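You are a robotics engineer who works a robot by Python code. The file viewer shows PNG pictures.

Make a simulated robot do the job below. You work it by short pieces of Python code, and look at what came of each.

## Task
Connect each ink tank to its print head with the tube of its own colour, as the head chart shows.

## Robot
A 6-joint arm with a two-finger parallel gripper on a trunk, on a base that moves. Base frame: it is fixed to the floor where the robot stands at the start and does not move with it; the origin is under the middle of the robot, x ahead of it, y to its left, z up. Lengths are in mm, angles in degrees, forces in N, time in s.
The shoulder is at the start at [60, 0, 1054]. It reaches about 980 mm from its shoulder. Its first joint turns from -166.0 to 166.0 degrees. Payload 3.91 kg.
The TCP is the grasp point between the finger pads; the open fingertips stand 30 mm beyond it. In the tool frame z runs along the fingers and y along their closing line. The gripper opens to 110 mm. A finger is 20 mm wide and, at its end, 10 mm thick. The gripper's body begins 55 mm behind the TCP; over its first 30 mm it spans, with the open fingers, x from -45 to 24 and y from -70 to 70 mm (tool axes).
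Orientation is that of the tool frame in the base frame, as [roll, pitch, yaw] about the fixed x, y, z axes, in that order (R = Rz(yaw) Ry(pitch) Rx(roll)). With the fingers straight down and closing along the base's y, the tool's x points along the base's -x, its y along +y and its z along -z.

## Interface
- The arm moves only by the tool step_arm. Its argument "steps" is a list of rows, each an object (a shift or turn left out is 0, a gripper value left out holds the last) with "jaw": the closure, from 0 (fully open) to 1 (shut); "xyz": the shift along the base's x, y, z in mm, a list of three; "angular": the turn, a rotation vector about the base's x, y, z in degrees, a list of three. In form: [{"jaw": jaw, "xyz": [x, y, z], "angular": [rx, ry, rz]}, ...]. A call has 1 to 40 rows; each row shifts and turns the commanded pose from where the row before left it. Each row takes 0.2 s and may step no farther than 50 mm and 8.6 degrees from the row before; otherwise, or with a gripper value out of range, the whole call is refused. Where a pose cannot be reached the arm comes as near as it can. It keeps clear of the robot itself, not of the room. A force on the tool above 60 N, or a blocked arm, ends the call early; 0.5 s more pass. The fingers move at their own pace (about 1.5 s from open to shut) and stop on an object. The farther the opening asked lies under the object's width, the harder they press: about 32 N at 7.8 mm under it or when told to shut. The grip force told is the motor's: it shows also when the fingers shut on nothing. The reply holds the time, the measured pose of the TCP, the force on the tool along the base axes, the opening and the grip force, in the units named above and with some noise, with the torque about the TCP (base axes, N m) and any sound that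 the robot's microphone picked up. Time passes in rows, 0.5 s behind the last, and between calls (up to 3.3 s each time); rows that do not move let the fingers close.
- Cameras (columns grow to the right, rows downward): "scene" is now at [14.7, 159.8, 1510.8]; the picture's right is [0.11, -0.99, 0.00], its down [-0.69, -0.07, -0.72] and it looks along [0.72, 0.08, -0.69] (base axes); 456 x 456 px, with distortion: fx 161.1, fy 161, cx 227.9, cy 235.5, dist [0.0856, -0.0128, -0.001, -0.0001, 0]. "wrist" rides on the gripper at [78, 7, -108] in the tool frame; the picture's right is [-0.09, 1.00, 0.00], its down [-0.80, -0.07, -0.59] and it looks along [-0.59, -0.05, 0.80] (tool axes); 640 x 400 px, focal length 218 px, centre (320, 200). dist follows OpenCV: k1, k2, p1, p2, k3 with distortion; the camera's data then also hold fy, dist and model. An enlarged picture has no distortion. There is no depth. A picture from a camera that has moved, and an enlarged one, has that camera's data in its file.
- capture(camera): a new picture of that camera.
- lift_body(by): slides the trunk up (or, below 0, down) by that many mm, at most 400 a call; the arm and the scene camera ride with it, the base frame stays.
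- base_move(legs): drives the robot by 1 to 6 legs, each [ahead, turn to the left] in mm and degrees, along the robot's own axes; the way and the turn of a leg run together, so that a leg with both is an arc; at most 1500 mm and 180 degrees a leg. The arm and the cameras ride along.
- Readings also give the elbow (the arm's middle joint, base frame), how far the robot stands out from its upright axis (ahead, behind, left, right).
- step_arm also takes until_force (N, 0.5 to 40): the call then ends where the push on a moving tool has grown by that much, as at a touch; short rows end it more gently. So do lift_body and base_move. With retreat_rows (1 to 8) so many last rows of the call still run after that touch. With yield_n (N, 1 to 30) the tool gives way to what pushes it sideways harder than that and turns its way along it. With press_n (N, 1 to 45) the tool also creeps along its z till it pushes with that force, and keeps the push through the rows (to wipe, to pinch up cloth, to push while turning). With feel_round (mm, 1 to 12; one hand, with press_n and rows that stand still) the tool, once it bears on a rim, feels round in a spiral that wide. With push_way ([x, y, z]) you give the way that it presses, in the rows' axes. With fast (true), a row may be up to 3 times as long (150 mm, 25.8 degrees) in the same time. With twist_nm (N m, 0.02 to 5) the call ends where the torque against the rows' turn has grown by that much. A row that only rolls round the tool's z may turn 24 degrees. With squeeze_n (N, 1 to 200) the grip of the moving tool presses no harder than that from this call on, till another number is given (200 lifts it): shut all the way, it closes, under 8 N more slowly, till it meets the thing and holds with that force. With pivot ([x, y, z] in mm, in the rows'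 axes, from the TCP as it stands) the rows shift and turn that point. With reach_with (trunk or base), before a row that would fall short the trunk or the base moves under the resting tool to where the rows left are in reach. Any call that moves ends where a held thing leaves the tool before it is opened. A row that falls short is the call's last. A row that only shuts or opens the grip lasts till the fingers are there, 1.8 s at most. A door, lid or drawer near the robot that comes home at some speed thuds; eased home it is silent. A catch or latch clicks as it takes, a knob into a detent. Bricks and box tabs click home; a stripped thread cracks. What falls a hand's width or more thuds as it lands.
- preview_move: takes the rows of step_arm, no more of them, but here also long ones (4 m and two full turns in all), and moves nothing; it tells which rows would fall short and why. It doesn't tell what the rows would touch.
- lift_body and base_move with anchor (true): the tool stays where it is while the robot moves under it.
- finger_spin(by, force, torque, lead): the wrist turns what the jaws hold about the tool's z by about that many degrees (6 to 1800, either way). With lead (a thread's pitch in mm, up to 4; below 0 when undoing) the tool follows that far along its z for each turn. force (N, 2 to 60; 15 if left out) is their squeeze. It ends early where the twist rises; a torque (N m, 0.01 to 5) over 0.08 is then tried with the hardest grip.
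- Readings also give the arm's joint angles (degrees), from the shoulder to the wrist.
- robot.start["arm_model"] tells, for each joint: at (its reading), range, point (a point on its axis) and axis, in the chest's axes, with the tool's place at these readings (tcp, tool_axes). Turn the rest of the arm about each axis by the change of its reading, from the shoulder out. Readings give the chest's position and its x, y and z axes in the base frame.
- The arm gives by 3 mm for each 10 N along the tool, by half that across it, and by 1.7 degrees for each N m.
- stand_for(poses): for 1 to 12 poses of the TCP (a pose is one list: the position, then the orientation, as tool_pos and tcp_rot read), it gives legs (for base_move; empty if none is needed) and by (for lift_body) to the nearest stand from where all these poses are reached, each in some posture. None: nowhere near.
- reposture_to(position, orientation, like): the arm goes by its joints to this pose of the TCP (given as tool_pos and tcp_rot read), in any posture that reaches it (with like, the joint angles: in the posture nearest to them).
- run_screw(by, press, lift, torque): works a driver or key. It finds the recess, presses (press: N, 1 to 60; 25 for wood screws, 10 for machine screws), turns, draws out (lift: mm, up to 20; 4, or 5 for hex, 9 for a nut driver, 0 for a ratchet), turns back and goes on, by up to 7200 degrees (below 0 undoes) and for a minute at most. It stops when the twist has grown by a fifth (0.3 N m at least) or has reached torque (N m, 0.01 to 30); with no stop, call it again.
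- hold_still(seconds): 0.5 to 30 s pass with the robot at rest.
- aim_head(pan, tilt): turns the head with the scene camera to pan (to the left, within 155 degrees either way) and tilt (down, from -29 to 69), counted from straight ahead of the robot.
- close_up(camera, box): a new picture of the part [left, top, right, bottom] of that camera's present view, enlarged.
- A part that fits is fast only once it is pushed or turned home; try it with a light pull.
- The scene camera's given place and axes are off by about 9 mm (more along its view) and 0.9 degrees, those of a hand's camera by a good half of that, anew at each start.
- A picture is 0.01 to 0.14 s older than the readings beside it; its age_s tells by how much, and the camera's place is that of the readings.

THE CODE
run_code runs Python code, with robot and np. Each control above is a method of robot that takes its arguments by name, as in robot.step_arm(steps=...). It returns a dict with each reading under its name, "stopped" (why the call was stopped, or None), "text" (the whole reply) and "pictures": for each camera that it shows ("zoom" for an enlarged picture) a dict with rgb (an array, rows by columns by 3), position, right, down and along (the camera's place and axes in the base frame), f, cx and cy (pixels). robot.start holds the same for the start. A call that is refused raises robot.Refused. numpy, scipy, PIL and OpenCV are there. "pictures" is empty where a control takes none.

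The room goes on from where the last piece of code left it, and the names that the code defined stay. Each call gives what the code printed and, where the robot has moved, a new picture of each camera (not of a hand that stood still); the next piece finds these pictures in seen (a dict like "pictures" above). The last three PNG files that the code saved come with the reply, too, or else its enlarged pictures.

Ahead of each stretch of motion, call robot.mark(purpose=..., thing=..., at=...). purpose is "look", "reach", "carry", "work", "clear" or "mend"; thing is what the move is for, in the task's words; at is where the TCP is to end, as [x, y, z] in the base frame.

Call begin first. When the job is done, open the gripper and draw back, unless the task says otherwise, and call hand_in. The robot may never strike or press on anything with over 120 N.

Request:
begin()

```text
The code runs in /workdir/runs/start0.
time: 0.0
tool_pos: [439.8, -218.8, 1180.0]
tcp_rot: [180.0, 0.0, -179.9]
force: [0.8, 0.4, 0.1]
ft_torque: [-0.02, 0.0, -0.01]
gripper_width: 109.9
gripper_force: 0.0
joint angles: [29.8, 5.0, 0.0, 100.7, 0.0, 74.3, -29.8]
elbow: [121.3, -37.8, 1451.6]
trunk travel left (down, up): [-479.0, 131.0]
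robot x, y, heading: [-3.8, -1.7, -0.1]
stands out: [494.0, 260.0, 263.0, 288.0]
chest position: [0.3, -0.4, 1053.5]
chest axes: [[1.0, 0.0, -0.0001], [0.0, 1.0, 0.0], [0.0001, 0.0, 1.0]]
head pan, tilt: [6.1, 43.7]
at 0 s; pictures: scene, wrist
```

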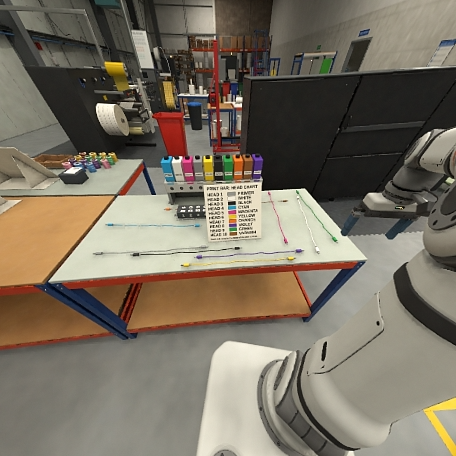

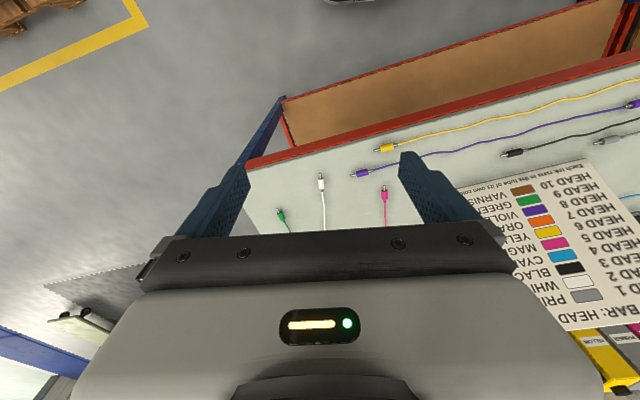

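```python
print(robot.start.keys())
print(robot.start['arm_model'])
for k,v in robot.start['pictures'].items():
    print(k,{a:b for a,b in v.items() if a!='rgb'})
from PIL import Image
def save(p,name):
    Image.fromarray(p['rgb']).save(name)
r=robot.close_up(camera='scene',box=[150,140,280,270]); z1=r['pictures']['zoom']; save(z1,'z1.png'); print({a:b for a,b in z1.items() if a!='rgb'}, z1['rgb'].shape)
r=robot.close_up(camera='scene',box=[80,160,230,310]); z2=r['pictures']['zoom']; save(z2,'z2.png')
r=robot.close_up(camera='scene',box=[220,160,370,310]); z3=r['pictures']['zoom']; save(z3,'z3.png')
```

```text
dict_keys(['stopped', 'text', 'time', 'tool_pos', 'tcp_rot', 'force', 'ft_torque', 'gripper_width', 'gripper_force', 'joint angles', 'elbow', 'trunk travel left (down, up)', 'robot x, y, heading', 'stands out', 'chest position', 'chest axes', 'head pan, tilt', 'pictures', 'arm_model'])
{'at': [29.82, 5.02, 0.0, 100.73, -0.01, 74.25, -29.82], 'range': [[-164.0, 164.0], [-84.0, 118.0], [0.0, 0.0], [2.0, 147.0], [-164.0, 164.0], [-115.0, 115.0], [-172.0, 172.0]], 'point': [[59.9, 0.0, -159.8], [59.9, 0.0, 0.2], [69.0, -5.2, 119.7], [122.9, -36.1, 395.3], [230.7, -97.9, 399.6], [440.8, -218.3, 331.3], [440.8, -218.3, 261.3]], 'axis': [[0.0001, 0.0, -1.0], [0.4973, 0.8676, 0.0], [0.0, 0.0, 0.0], [0.4973, 0.8676, 0.0], [0.835, -0.4786, -0.2714], [0.4973, 0.8676, -0.0001], [0.0, -0.0001, -1.0]], 'slides': [False, False, False, False, False, False, False], 'tcp': [440.8, -218.3, 126.3], 'tool_axes': [[-1.0, 0.0, 0.0], [0.0, 1.0, -0.0001], [0.0, -0.0001, -1.0]]}
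scene {'position': array([  14.7,  159.8, 1510.8]), 'right': array([ 0.107 , -0.9943,  0.    ]), 'down': array([-0.6872, -0.074 , -0.7227]), 'along': array([ 0.7185,  0.0774, -0.6912]), 'f': 161.1, 'cx': 227.9, 'cy': 235.5, 'fy': 161.0, 'dist': array([ 0.0856, -0.0128, -0.001 , -0.0001,  0.    ]), 'model': 'radial', 'age_s': 0.038}
wrist {'position': array([ 362.2, -212.3, 1288.3]), 'right': array([ 8.850e-02,  9.961e-01, -2.000e-04]), 'down': array([ 0.8011, -0.0711,  0.5943]), 'along': array([ 0.592 , -0.0527, -0.8043]), 'f': 217.8, 'cx': 320.0, 'cy': 200.0, 'age_s': 0.026}
{'position': array([  14.7,  159.8, 1510.8]), 'right': array([ 0.107 , -0.9943,  0.    ]), 'down': array([-0.6872, -0.074 , -0.7227]), 'along': array([ 0.7185,  0.0774, -0.6912]), 'f': 574.8, 'cx': 272.1, 'cy': 332.1, 'age_s': 0.038} (456, 456, 3)
at 0 s; pictures: z1.png, z2.png, z3.png
```

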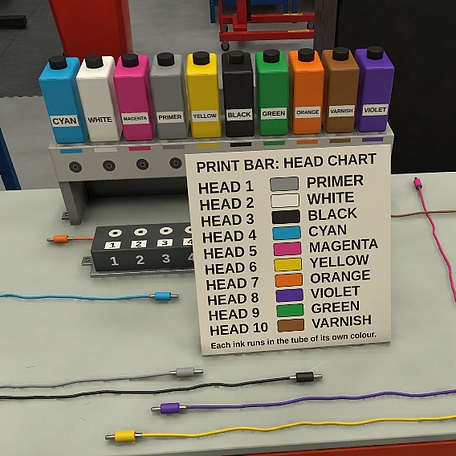

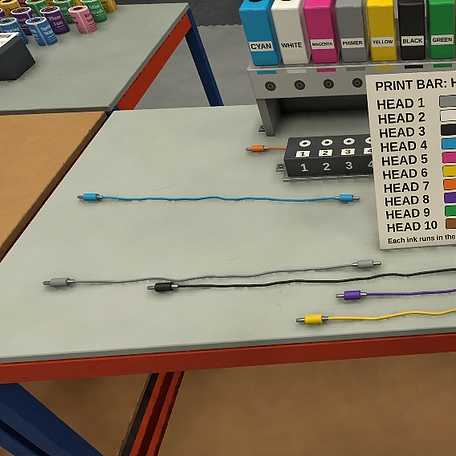

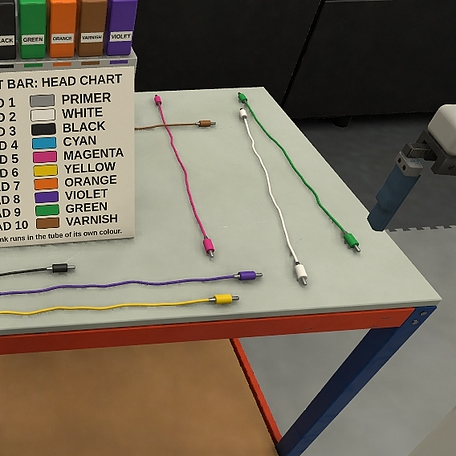

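```python
import cv2
def up(p,name,s=2):
    im=cv2.resize(p['rgb'],None,fx=s,fy=s,interpolation=cv2.INTER_CUBIC); Image.fromarray(im).save(name)
r=robot.close_up(camera='scene',box=[155,165,220,230]); z4=r['pictures']['zoom']; up(z4,'z1.png')
r=robot.close_up(camera='scene',box=[195,170,275,250]); z5=r['pictures']['zoom']; up(z5,'z2.png')
r=robot.close_up(camera='wrist',box=[400,150,640,400]); z6=r['pictures']['zoom']; up(z6,'z3.png')
```

```text
at 0 s; pictures: z1.png, z2.png, z3.png
```

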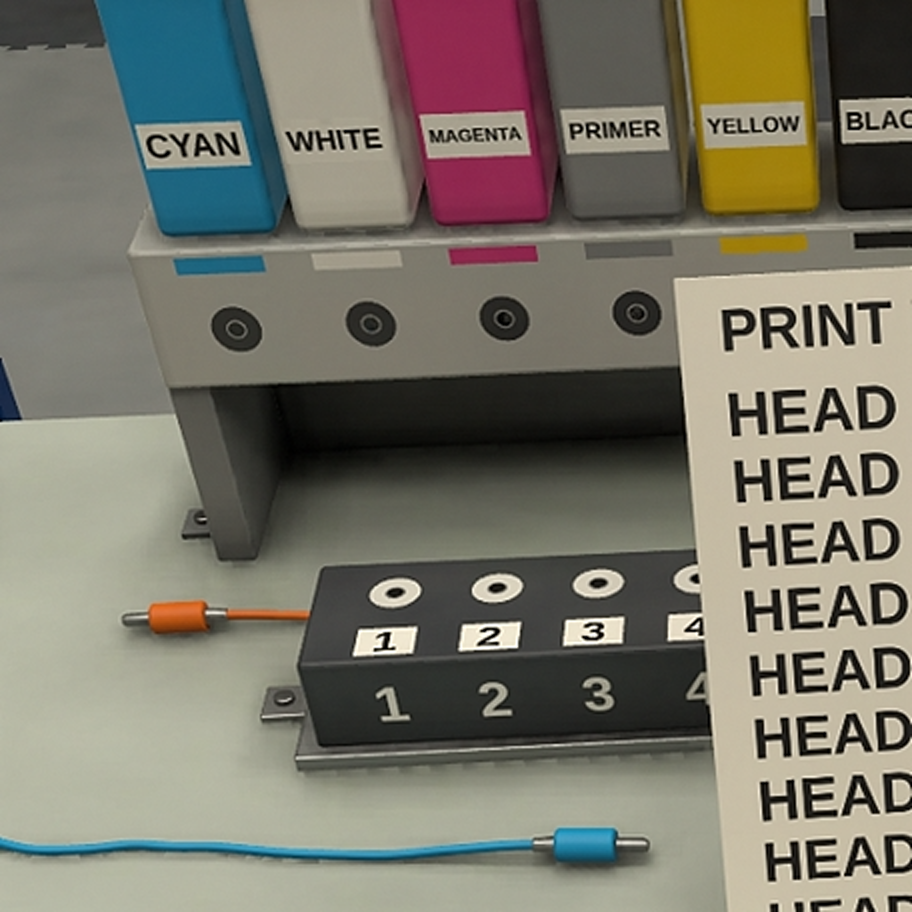

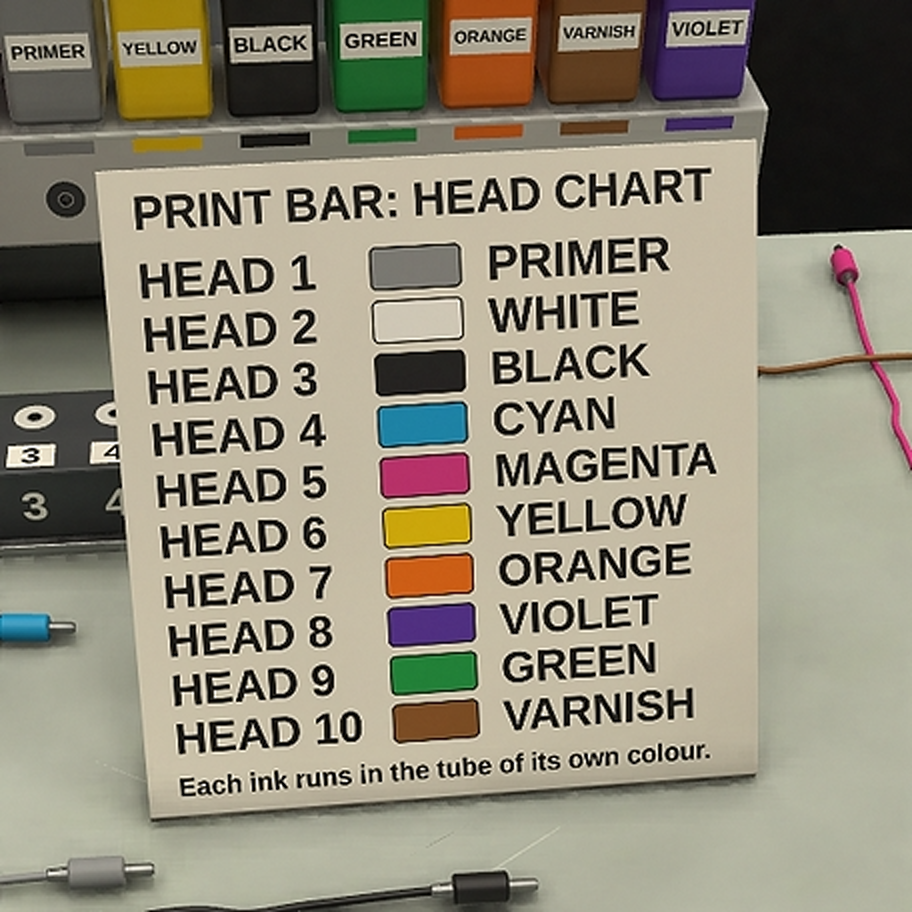

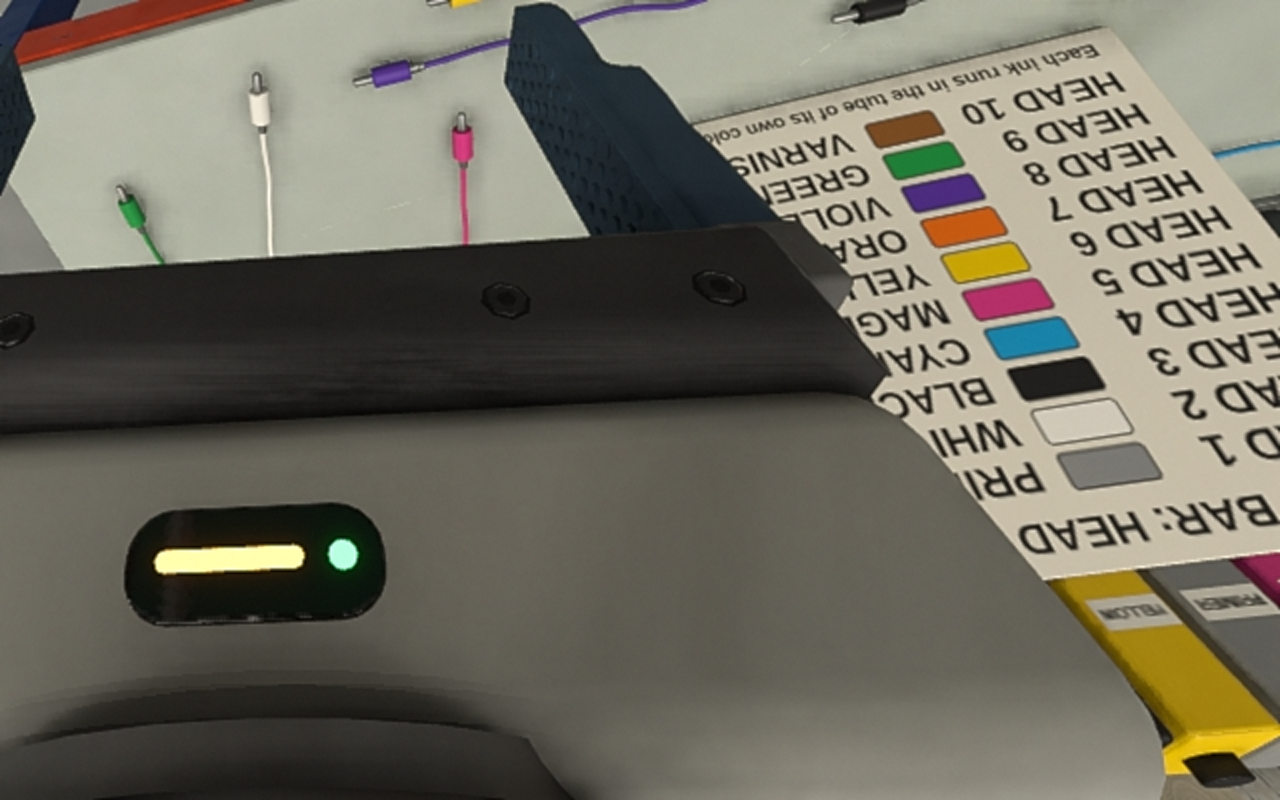

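```python
def ray(p,u,v):
    x=(u-p['cx'])/p['f']; y=(v-p['cy'])/p.get('fy',p['f'])
    if 'dist' in p and p['dist'] is not None:
        q=cv2.undistortPoints(np.array([[[x,y]]],float),np.eye(3),np.array(p['dist'],float))[0,0]; x,y=q
    d=np.array(p['right'])*x+np.array(p['down'])*y+np.array(p['along'])
    return np.array(p['position'],float), d/np.linalg.norm(d)
def proj(p,P):
    d=np.array(P,float)-p['position']
    z=d@p['along']; x=d@p['right']/z; y=d@p['down']/z
    if 'dist' in p and p['dist'] is not None:
        k1,k2,p1,p2,k3=p['dist']; r2=x*x+y*y; k=1+k1*r2+k2*r2*r2+k3*r2**3
        x,y=x*k+2*p1*x*y+p2*(r2+2*x*x), y*k+p1*(r2+2*y*y)+2*p2*x*y
    return np.array([p['cx']+p['f']*x,p['cy']+p.get('fy',p['f'])*y])
def tri(*obs):
    A=np.zeros((3,3));b=np.zeros(3);R=[]
    for p,u,v in obs:
        o,d=ray(p,u,v);M=np.eye(3)-np.outer(d,d);A+=M;b+=M@o;R.append((o,M))
    X=np.linalg.solve(A,b)
    return X,[round(float(np.linalg.norm(M@(X-o))),1) for o,M in R]
def onz(p,u,v,z):
    o,d=ray(p,u,v); return o+d*(z-o[2])/d[2]
np.set_printoptions(precision=1,suppress=True)
S0=robot.start['pictures']['scene'];W0=robot.start['pictures']['wrist']
for n,a,b in [('white',(300,272),(321,184)),('green',(350,241),(281,215)),('mag',(208,246),(385,196)),('vio',(247,275),(362,173)),('yel',(223,299),(387,148)),('blk',(60,268),(515,152))]:
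    print(n,tri((z3,*a),(W0,*b)))
print(z6['rgb'].shape)
for n,a,b in [('chartBL',(150,818),(1105,27)),('primer sw',(415,265),(1110,465)),('varn sw',(436,720),(905,130)),('yellow lab',(160,48),(1132,612))]:
    print(n,tri((z5,a[0]/2,a[1]/2),(z6,b[0]/2,b[1]/2)))
```

```text
white (array([ 622.8, -233.7,  872.7]), [0.9, 0.9])
green (array([ 699.6, -338.3,  880.6]), [0.2, 0.2])
mag (array([669. , -87.4, 872.8]), [0.8, 0.8])
vio (array([ 603. , -142.2,  874.3]), [0.5, 0.5])
yel (array([549.5, -93.8, 872.5]), [0.8, 0.8])
blk (array([585.8, 171.6, 870.6]), [2.5, 2.5])
(400, 640, 3)
chartBL (array([618.6, 334.3, 864. ]), [3.3, 3.3])
primer sw (array([ 767.3,  223.3, 1083.5]), [4.4, 4.4])
varn sw (array([664.2, 200.2, 900.8]), [2.7, 2.7])
yellow lab (array([1001.3,  387.5, 1075.5]), [5.9, 5.9])
at 0 s; pictures: none, as the robot has not moved
```

```python
ZT=865
for n,a in [('chartBL',(150,818)),('chartBR',(757,775))]: print(n,onz(z5,a[0]/2,a[1]/2,ZT))
for n,a in [('bar base FL',(297,767)),('bar base Fmid',(710,750)),('rack leg FL',(218,559)),('rack leg FR',(258,558)),('rack leg back',(287,455)),('orange',(178,617)),('cyan R',(585,845))]: print(n,onz(z4,a[0]/2,a[1]/2,ZT))
for n,a in [('table FL',(48,283)),('table FR',(366,260)),('table BR',(305,188)),('table BL',(116,196))]: print(n,onz(S0,*a,ZT))
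for n,a in [('cyanL',(91,197)),('cyanR',(346,198)),('greyL',(59,283)),('greyR',(366,264)),('blackL',(163,287)),('vioL',(351,295)),('yelL',(313,320)),('orange',(257,148))]: print(n,onz(z2,*a,ZT+7))
for n,a in [('mag far',(158,101)),('brown R',(204,124)),('green far',(242,98)),('white far',(243,114)),('white',(300,272)),('green',(350,241)),('mag',(208,246)),('vio',(247,275)),('yel',(223,299)),('blk',(60,268))]: print(n,onz(z3,*a,ZT+7))
# heights
def onx(p,u,v,x):
    o,d=ray(p,u,v); return o+d*(x-o[0])/d[0]
for n,a in [('bar top FL',(299,664))]:
  for x in (860,880,900): print(n,onx(z4,a[0]/2,a[1]/2,x))
for n,a in [('chart TL',(96,172)),('chart TR',(756,141))]:
  for x in (750,780,800,820): print(n,onx(z5,a[0]/2,a[1]/2,x))
```

```text
chartBL [622.1 335.4 865. ]
chartBR [683.5  41.4 865. ]
bar base FL [795.3 574.1 865. ]
bar base Fmid [827.5 390.8 865. ]
rack leg FL [955.2 670.3 865. ]
rack leg FR [958.2 650.5 865. ]
rack leg back [1056.4  669.5  865. ]
orange [903.7 671.5 865. ]
cyan R [755.7 431.1 865. ]
table FL [319.4 947.3 865. ]
table FR [ 587.2 -443.3  865. ]
table BR [1305.3 -328.6  865. ]
table BL [1017. 1100.  865.]
cyanL [696.4 933.5 872. ]
cyanR [747.7 428.1 872. ]
greyL [481.6 850.4 872. ]
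greyR [578.3 350.6 872. ]
blackL [491.9 673.6 872. ]
vioL [508.7 360.3 872. ]
yelL [453.8 407.5 872. ]
orange [896.  668.3 872. ]
mag far [1180.1  -37.4  872. ]
brown R [1082.  -138.1  872. ]
green far [1218.5 -252.2  872. ]
white far [1138.6 -239.3  872. ]
white [ 622.4 -234.3  872. ]
green [ 709.2 -345.1  872. ]
mag [668.8 -87.7 872. ]
vio [ 605.8 -143.2  872. ]
yel [549.  -94.2 872. ]
blk [587.8 172.4 872. ]
bar top FL [860.  593.3 874.1]
bar top FL [880.  603.6 859.1]
bar top FL [900.  613.8 844. ]
chart TL [ 750.   361.4 1134.7]
chart TL [ 780.   369.6 1119.4]
chart TL [ 800.   375.1 1109.2]
chart TL [ 820.   380.6 1098.9]
chart TR [ 750.    81.2 1163.4]
chart TR [ 780.    78.  1149.2]
chart TR [ 800.    75.9 1139.8]
chart TR [ 820.    73.8 1130.3]
at 0 s; pictures: none, as the robot has not moved
```

```python
r=robot.close_up(camera='scene',box=[336,110,456,230]); z7=r['pictures']['zoom']; up(z7,'z1.png')
r=robot.close_up(camera='scene',box=[155,140,270,255]); z8=r['pictures']['zoom']; up(z8,'z2.png')
r=robot.close_up(camera='wrist',box=[340,135,412,180]); z9=r['pictures']['zoom']; up(z9,'z3.png')
help(robot.step_arm)
print([a for a in dir(robot) if not a.startswith('_')])
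```

```text
Help on function call in module __main__:

call(**given)

['Refused', 'start']
at 0 s; pictures: z1.png, z2.png, z3.png
```

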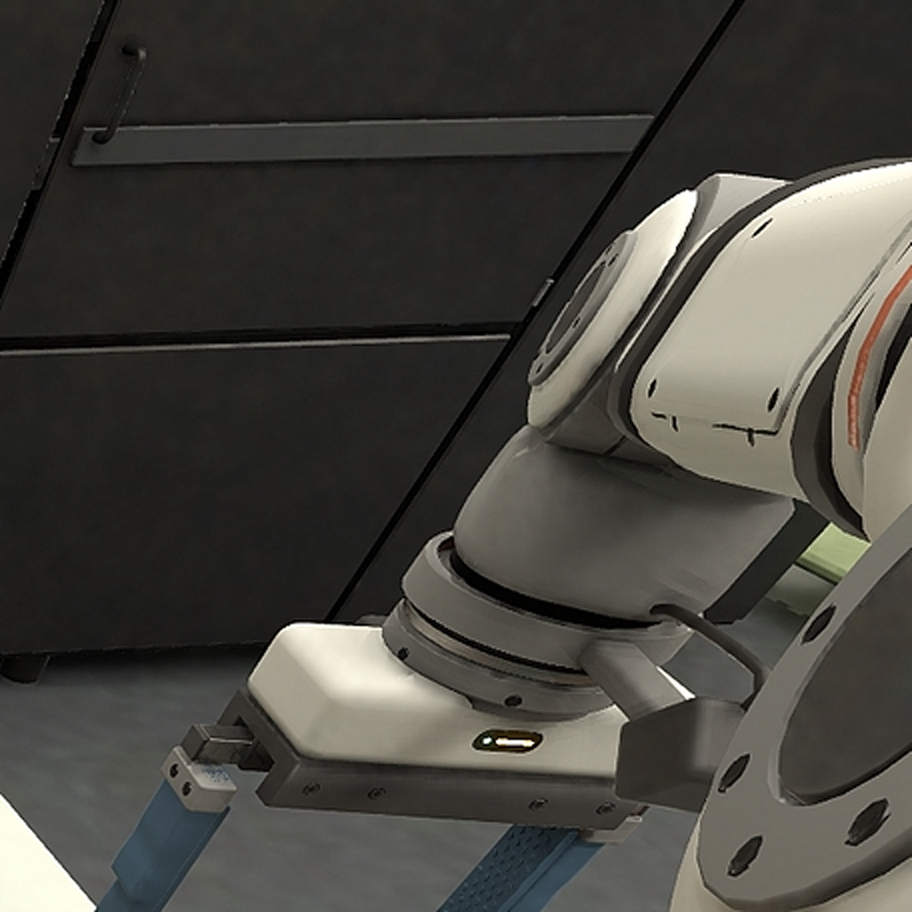

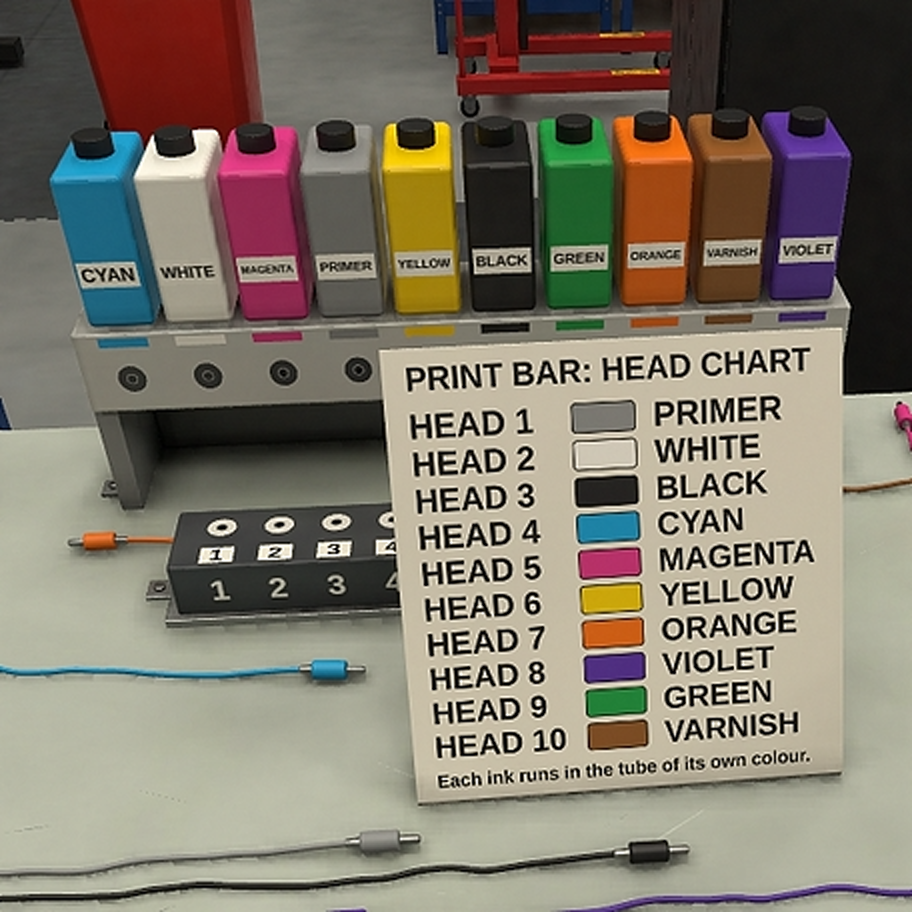

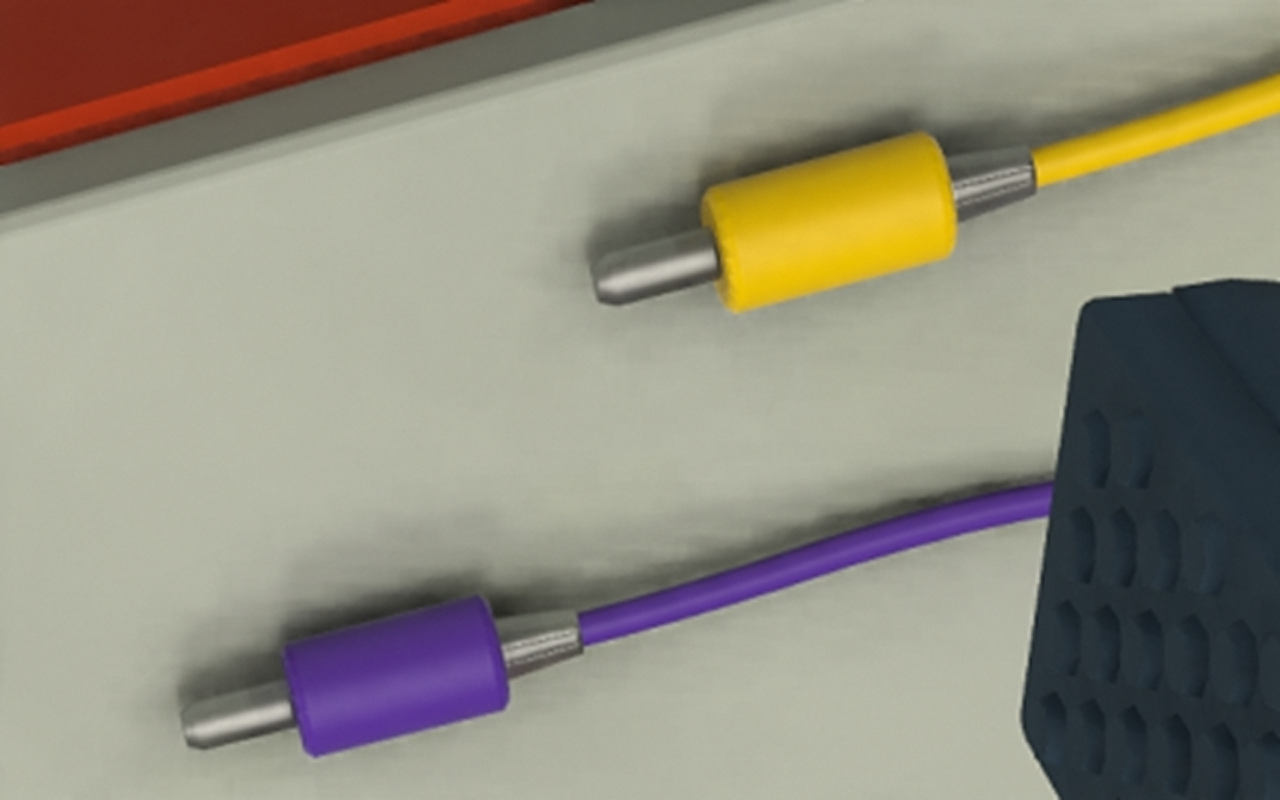

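```python
A0=np.radians(10.9)
def setA(a):
    global A0,U,V,Zv,RT
    A0=a;U=np.array([np.cos(a),np.sin(a),0]);V=np.array([-np.sin(a),np.cos(a),0]);Zv=np.array([0,0,1.]);RT=np.array([U,V,Zv]).T
setA(A0)
T=lambda P: RT.T@np.array(P,float)
B=lambda q: RT@np.array(q,float)
def onu(p,a,b,u):
    o,d=ray(p,a,b); return o+d*(u-o@U)/(d@U)
for n,a in [('tip',(594,282)),('bodyF',(718,250)),('bodyB',(947,195)),('ferr',(1035,168)),('d1',(820,158)),('d2',(848,286))]: print(n,T(onz(z9,a[0]/2,a[1]/2,872)))
for n,a in [('bar base FL',(297,767)),('bar base F',(710,750)),('rack leg FL',(218,559)),('rack leg FR',(258,558)),('rack leg back',(287,455))]: print(n,T(onz(z4,a[0]/2,a[1]/2,ZT)))
print('bar body FL bottom',T(onz(z4,317/2,745/2,ZT+6)))
for n,a in [('bar top FL',(299,664))]: print(n,T(onu(z4,a[0]/2,a[1]/2,902)))
for n,a in [('h1',(395,592)),('h2',(497,588)),('h3',(598,583)),('top BL',(323,568))]: print(n,T(onz(z4,a[0]/2,a[1]/2,925)))
for n,a in [('t1',(237,328)),('t2',(371,323)),('t3',(504,318)),('t4',(637,313)),('panel TL',(130,254)),('panel BL',(168,387))]: print(n,T(onu(z4,a[0]/2,a[1]/2,1063)))
for n,a in [('s1',(122,342)),('s2',(200,339)),('s3',(277,337)),('s4',(353,333)),('s5',(429,330)),('s6',(505,327)),('s7',(579,324)),('s8',(654,321)),('s9',(728,319)),('s10',(802,316)),('tanktop',(100,180))]: print(n,T(onu(z8,a[0]/2,a[1]/2,1063)))
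```

```text
tip [ 521.5 -222.8  872. ]
bodyF [ 521.5 -208.7  872. ]
bodyB [ 522.  -183.1  872. ]
ferr [ 521.5 -173.3  872. ]
d1 [ 513.6 -196.4  872. ]
d2 [ 530.  -194.9  872. ]
bar base FL [889.5 413.3 865. ]
bar base F [886.5 227.3 865. ]
rack leg FL [1064.7  477.6  865. ]
rack leg FR [1064.   457.6  865. ]
rack leg back [1163.9  457.7  865. ]
bar body FL bottom [897.2 404.2 871. ]
bar top FL [902.  404.1 912.3]
h1 [936.1 363.6 925. ]
h2 [935.5 318.1 925. ]
h3 [935.8 272.8 925. ]
top BL [958.4 398.6 925. ]
t1 [1063.   438.6  991. ]
t2 [1063.   376.7  990.8]
t3 [1063.   314.9  990.7]
t4 [1063.   252.5  990.6]
panel TL [1063.   477.7 1029.3]
panel BL [1063.   477.6  962.2]
s1 [1063.   439.7 1022.9]
s2 [1063.   377.1 1022.9]
s3 [1063.   315.  1022.1]
s4 [1063.   253.  1023.1]
s5 [1063.   190.7 1023.2]
s6 [1063.   128.  1023.3]
s7 [1063.    66.5 1023.5]
s8 [1063.     3.7 1023.7]
s9 [1063.   -58.6 1023. ]
s10 [1063.  -121.4 1023.1]
tanktop [1063.   425.4 1150.7]
at 0 s; pictures: none, as the robot has not moved
```

```python
r=robot.close_up(camera='scene',box=[270,245,380,355]); za=r['pictures']['zoom']; up(za,'z1.png')
r=robot.close_up(camera='scene',box=[100,250,220,370]); zb=r['pictures']['zoom']; up(zb,'z2.png')
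r=robot.capture(camera='wrist'); W1=r['pictures']['wrist']; up(W1,'z3.png')
from scipy.spatial.transform import Rotation as Rot
def Rm(rpy): return Rot.from_euler('xyz',rpy,degrees=True).as_matrix()
print(r.keys()); print(r['text'])
```

```text
dict_keys(['stopped', 'text', 'taken', 'pictures'])
taken
at 0 s; pictures: z1.png, z2.png, z3.png
```

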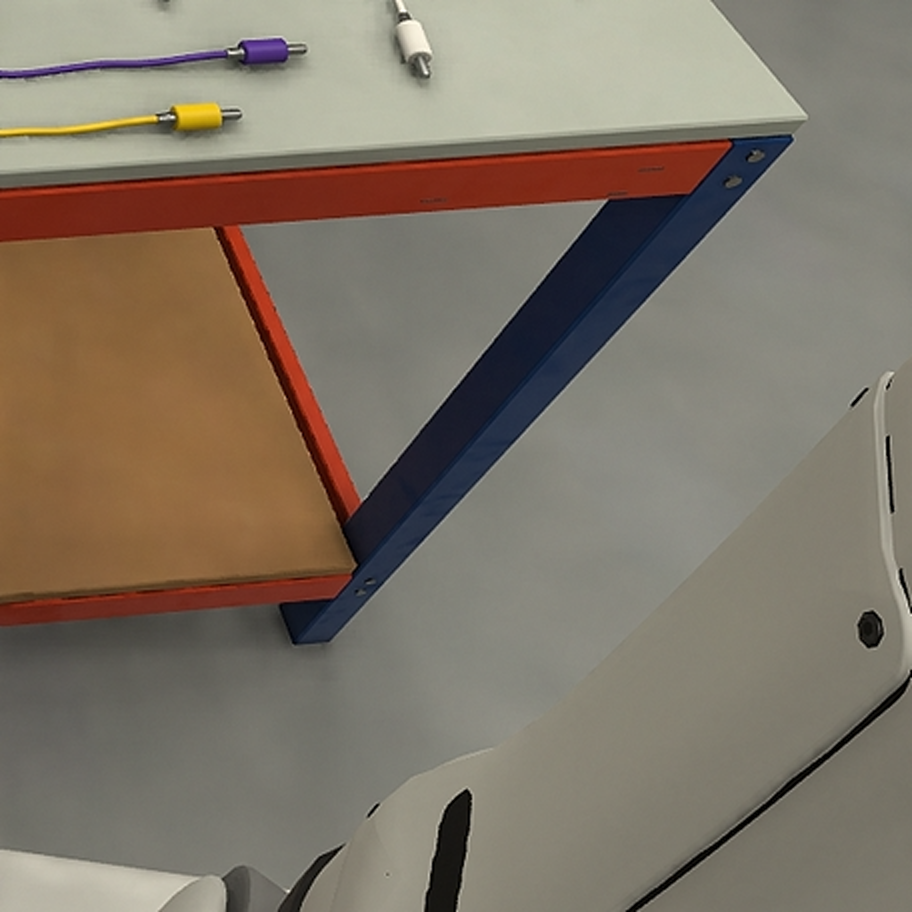

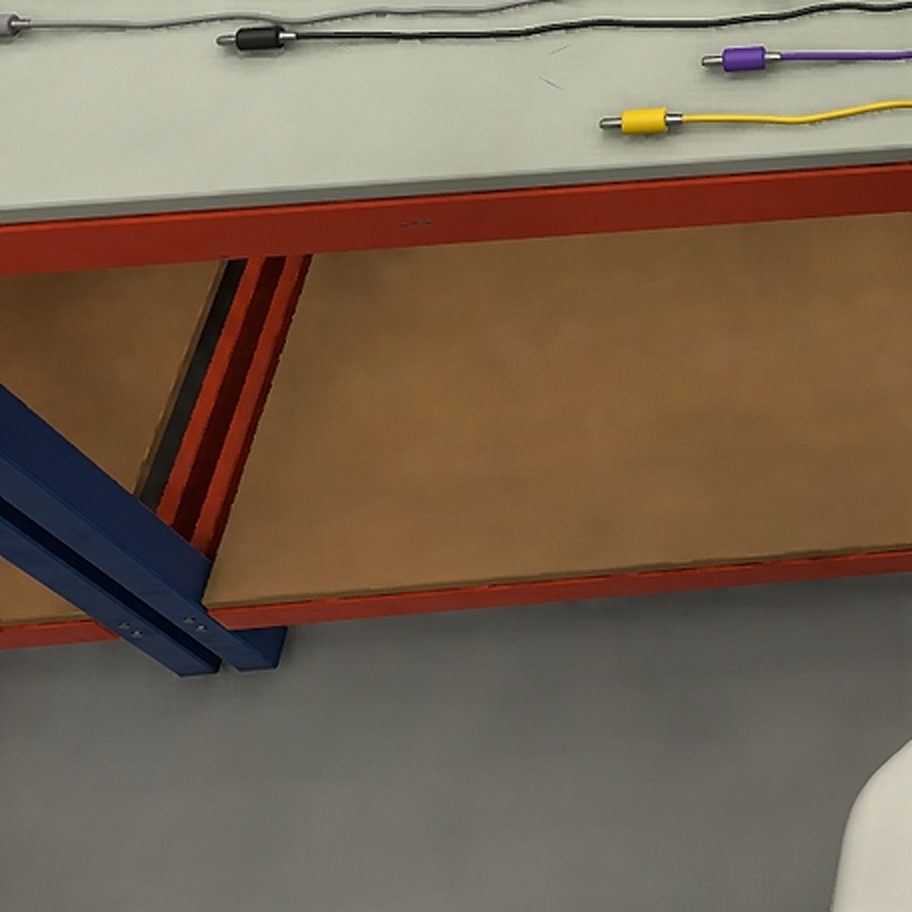

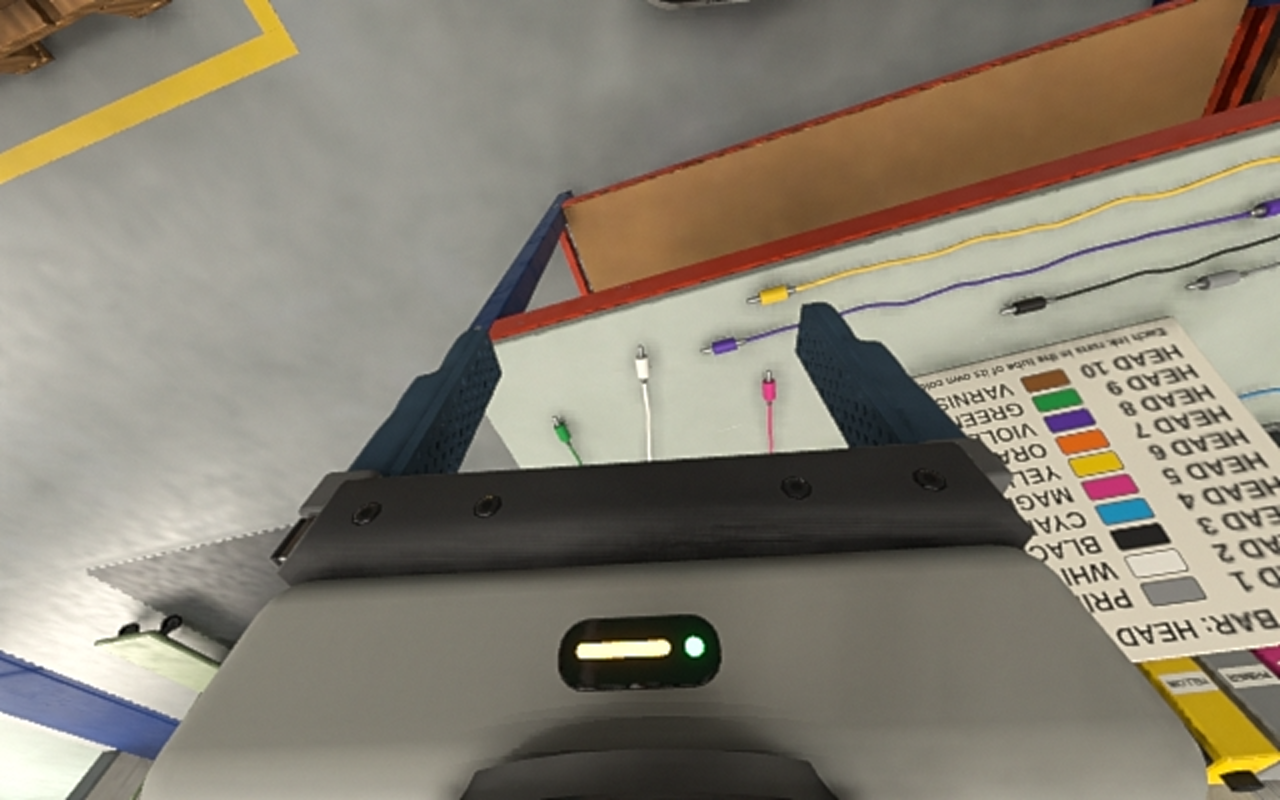

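```python
print('leg R foot',T(onz(za,297/2,643/2,0)),T(onz(za,330/2,641/2,0)),'leg L foot',T(onz(zb,240/2,670/2,0)),T(onz(zb,277/2,667/2,0)))
print('top corner',T(onz(za,806/2,119/2,ZT)), 'edge',T(onz(zb,0,210/2,ZT)),T(onz(zb,455,147/2,ZT)))
print('shelf z',T(onu(za,350/2,574/2,505)),T(onu(za,335/2,598/2,505)))
print('base bit',onz(W1,350,4,100),onz(W1,325,2,100),onz(W1,375,0,100))
R0=Rm(robot.start['tcp_rot']);P0=np.array(robot.start['tool_pos'])
def tool_ray(p,u,v,R,P):
    o,d=ray(p,u,v);return R.T@(o-P),R.T@d
def ontool(p,u,v,ax,val,R=R0,P=P0):
    o,d=tool_ray(p,u,v,R,P);return o+d*(val-o[ax])/d[ax]
print('plate corners',ontool(W1,343/2,480/2,2,-55),ontool(W1,955/2,443/2,2,-55))
print('tip R',ontool(W1,803/2,305/2,1,55),ontool(W1,796/2,351/2,1,55),'tip L',ontool(W1,486/2,331/2,1,-55),ontool(W1,501/2,373/2,1,-55))
AM=robot.start['arm_model']
IDX=[0,1,3,4,5,6]
Q0=np.array(AM['at'])[IDX];PT=np.array(AM['point'])[IDX];AX=np.array(AM['axis'])[IDX];AX/=np.linalg.norm(AX,axis=1)[:,None]
RNG=np.array(AM['range'])[IDX];TCP0=np.array(AM['tcp']);TR0=np.array(AM['tool_axes']).T
def fk(q,full=False):
    R=np.eye(3);t=np.zeros(3);pts=[];axs=[]
    for i in range(6):
        pts.append(R@PT[i]+t);axs.append(R@AX[i])
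        Ri=Rot.from_rotvec(AX[i]*np.radians(q[i]-Q0[i])).as_matrix()
        t=R@(PT[i]-Ri@PT[i])+t;R=R@Ri
    if full: return R@TCP0+t,R@TR0,np.array(pts),np.array(axs)
    return R@TCP0+t,R@TR0
def ik(P,R,q0,it=60):
    q=np.array(q0,float)
    for k in range(it):
        p,r,pts,axs=fk(q,True)
        e=np.r_[P-p,200*Rot.from_matrix(R@r.T).as_rotvec()]
        if np.linalg.norm(e)<0.05: break
        J=np.r_[np.cross(axs,p-pts).T,200*axs.T]
        dq=np.degrees(J.T@np.linalg.solve(J@J.T+25*np.eye(6),e))
        m=np.abs(dq).max()
        if m>20:dq*=20/m
        q=np.clip(q+dq,RNG[:,0],RNG[:,1])
    return q,np.linalg.norm(e)
print(fk(Q0)); print(fk([0,0,0,0,0,0],True))
```

```text
leg R foot [ 504.9 -533.3    0. ] [ 504.  -567.6    0. ] leg L foot [508.8 881.3   0. ] [508.5 843.7   0. ]
top corner [ 495.3 -554.8  865. ] edge [497.1 680.8 865. ] [497.  153.7 865. ]
shelf z [ 505.  -526.3  177.8] [ 505.  -532.3  118.6]
base bit [258.6 -80.5 100. ] [ 243.6 -181.5  100. ] [255.5  20.2 100. ]
plate corners [ 25.6 -50.6 -55. ] [ 25.   53.8 -55. ]
tip R [12.4 55.  26.6] [-5.4 55.  27.1] tip L [  9.9 -55.   32.1] [ -8.6 -55.   32.9]
(array([ 440.8, -218.3,  126.3]), array([[-1.,  0.,  0.],
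       [ 0.,  1., -0.],
       [ 0., -0., -1.]]))
(array([ 59.8,   0.1, 975.2]), array([[ 1., -0., -0.],
       [ 0.,  1.,  0.],
       [ 0., -0.,  1.]]), array([[  59.9,    0. , -159.8],
       [  59.9,    0. ,    0.2],
       [  97.7,    0. ,  400.1],
       [  59.8,    0. ,  518.6],
       [  59.8,    0.1,  770.2],
       [  59.8,    0.1,  840.2]]), array([[ 0.,  0., -1.],
       [ 0.,  1., -0.],
       [ 0.,  1., -0.],
       [-0.,  0.,  1.],
       [-0.,  1., -0.],
       [-0.,  0.,  1.]]))
at 0 s; pictures: none, as the robot has not moved
```

```python
def circ(c,ax,r,n=48):
    ax=np.array(ax,float);a=np.cross(ax,[0.3,0.5,0.8]);a/=np.linalg.norm(a);b=np.cross(ax,a)
    return [np.array(c)+r*(a*np.cos(t)+b*np.sin(t)) for t in np.linspace(0,2*np.pi,n)]
def draw(p,polys,name,s=2,cols=None):
    im=cv2.resize(p['rgb'],None,fx=s,fy=s,interpolation=cv2.INTER_CUBIC).copy()
    for i,pl in enumerate(polys):
        c=(cols[i] if cols else [(255,0,0),(0,255,0),(0,120,255),(255,255,0),(255,0,255)][i%5])
        q=np.array([(proj(p,x)+0.0)*s for x in pl])
        if len(q)==1: cv2.drawMarker(im,tuple(np.round(q[0]).astype(int)),c,cv2.MARKER_CROSS,12,1)
        else: cv2.polylines(im,[np.round(q*16).astype(np.int32)],False,c,1,cv2.LINE_AA,4)
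    Image.fromarray(im).save(name)
CH=np.array(robot.start['chest position'])
p,r_,pts,axs=fk(Q0,True);pts=pts+CH
tl=lambda v:P0+R0@np.array(v,float)
polys=[circ(tl([0,0,-120]),R0[:,2],45),circ(tl([0,0,-150]),R0[:,2],45),circ(pts[4]+axs[4]*45,axs[4],40),circ(pts[4]-axs[3]*80,axs[3],45),circ(pts[4]-axs[3]*160,axs[3],45),[tl([78,7,-108])],
 [tl([24,58,-55]),tl([24,58,-100]),tl([-24,58,-100]),tl([-24,58,-55]),tl([24,58,-55]),tl([24,-58,-55]),tl([24,-58,-100]),tl([24,58,-100])]]
r=robot.close_up(camera='scene',box=[316,100,456,240]); z7=r['pictures']['zoom']
draw(z7,polys,'z1.png')
```

```text
at 0 s; pictures: z1.png
```

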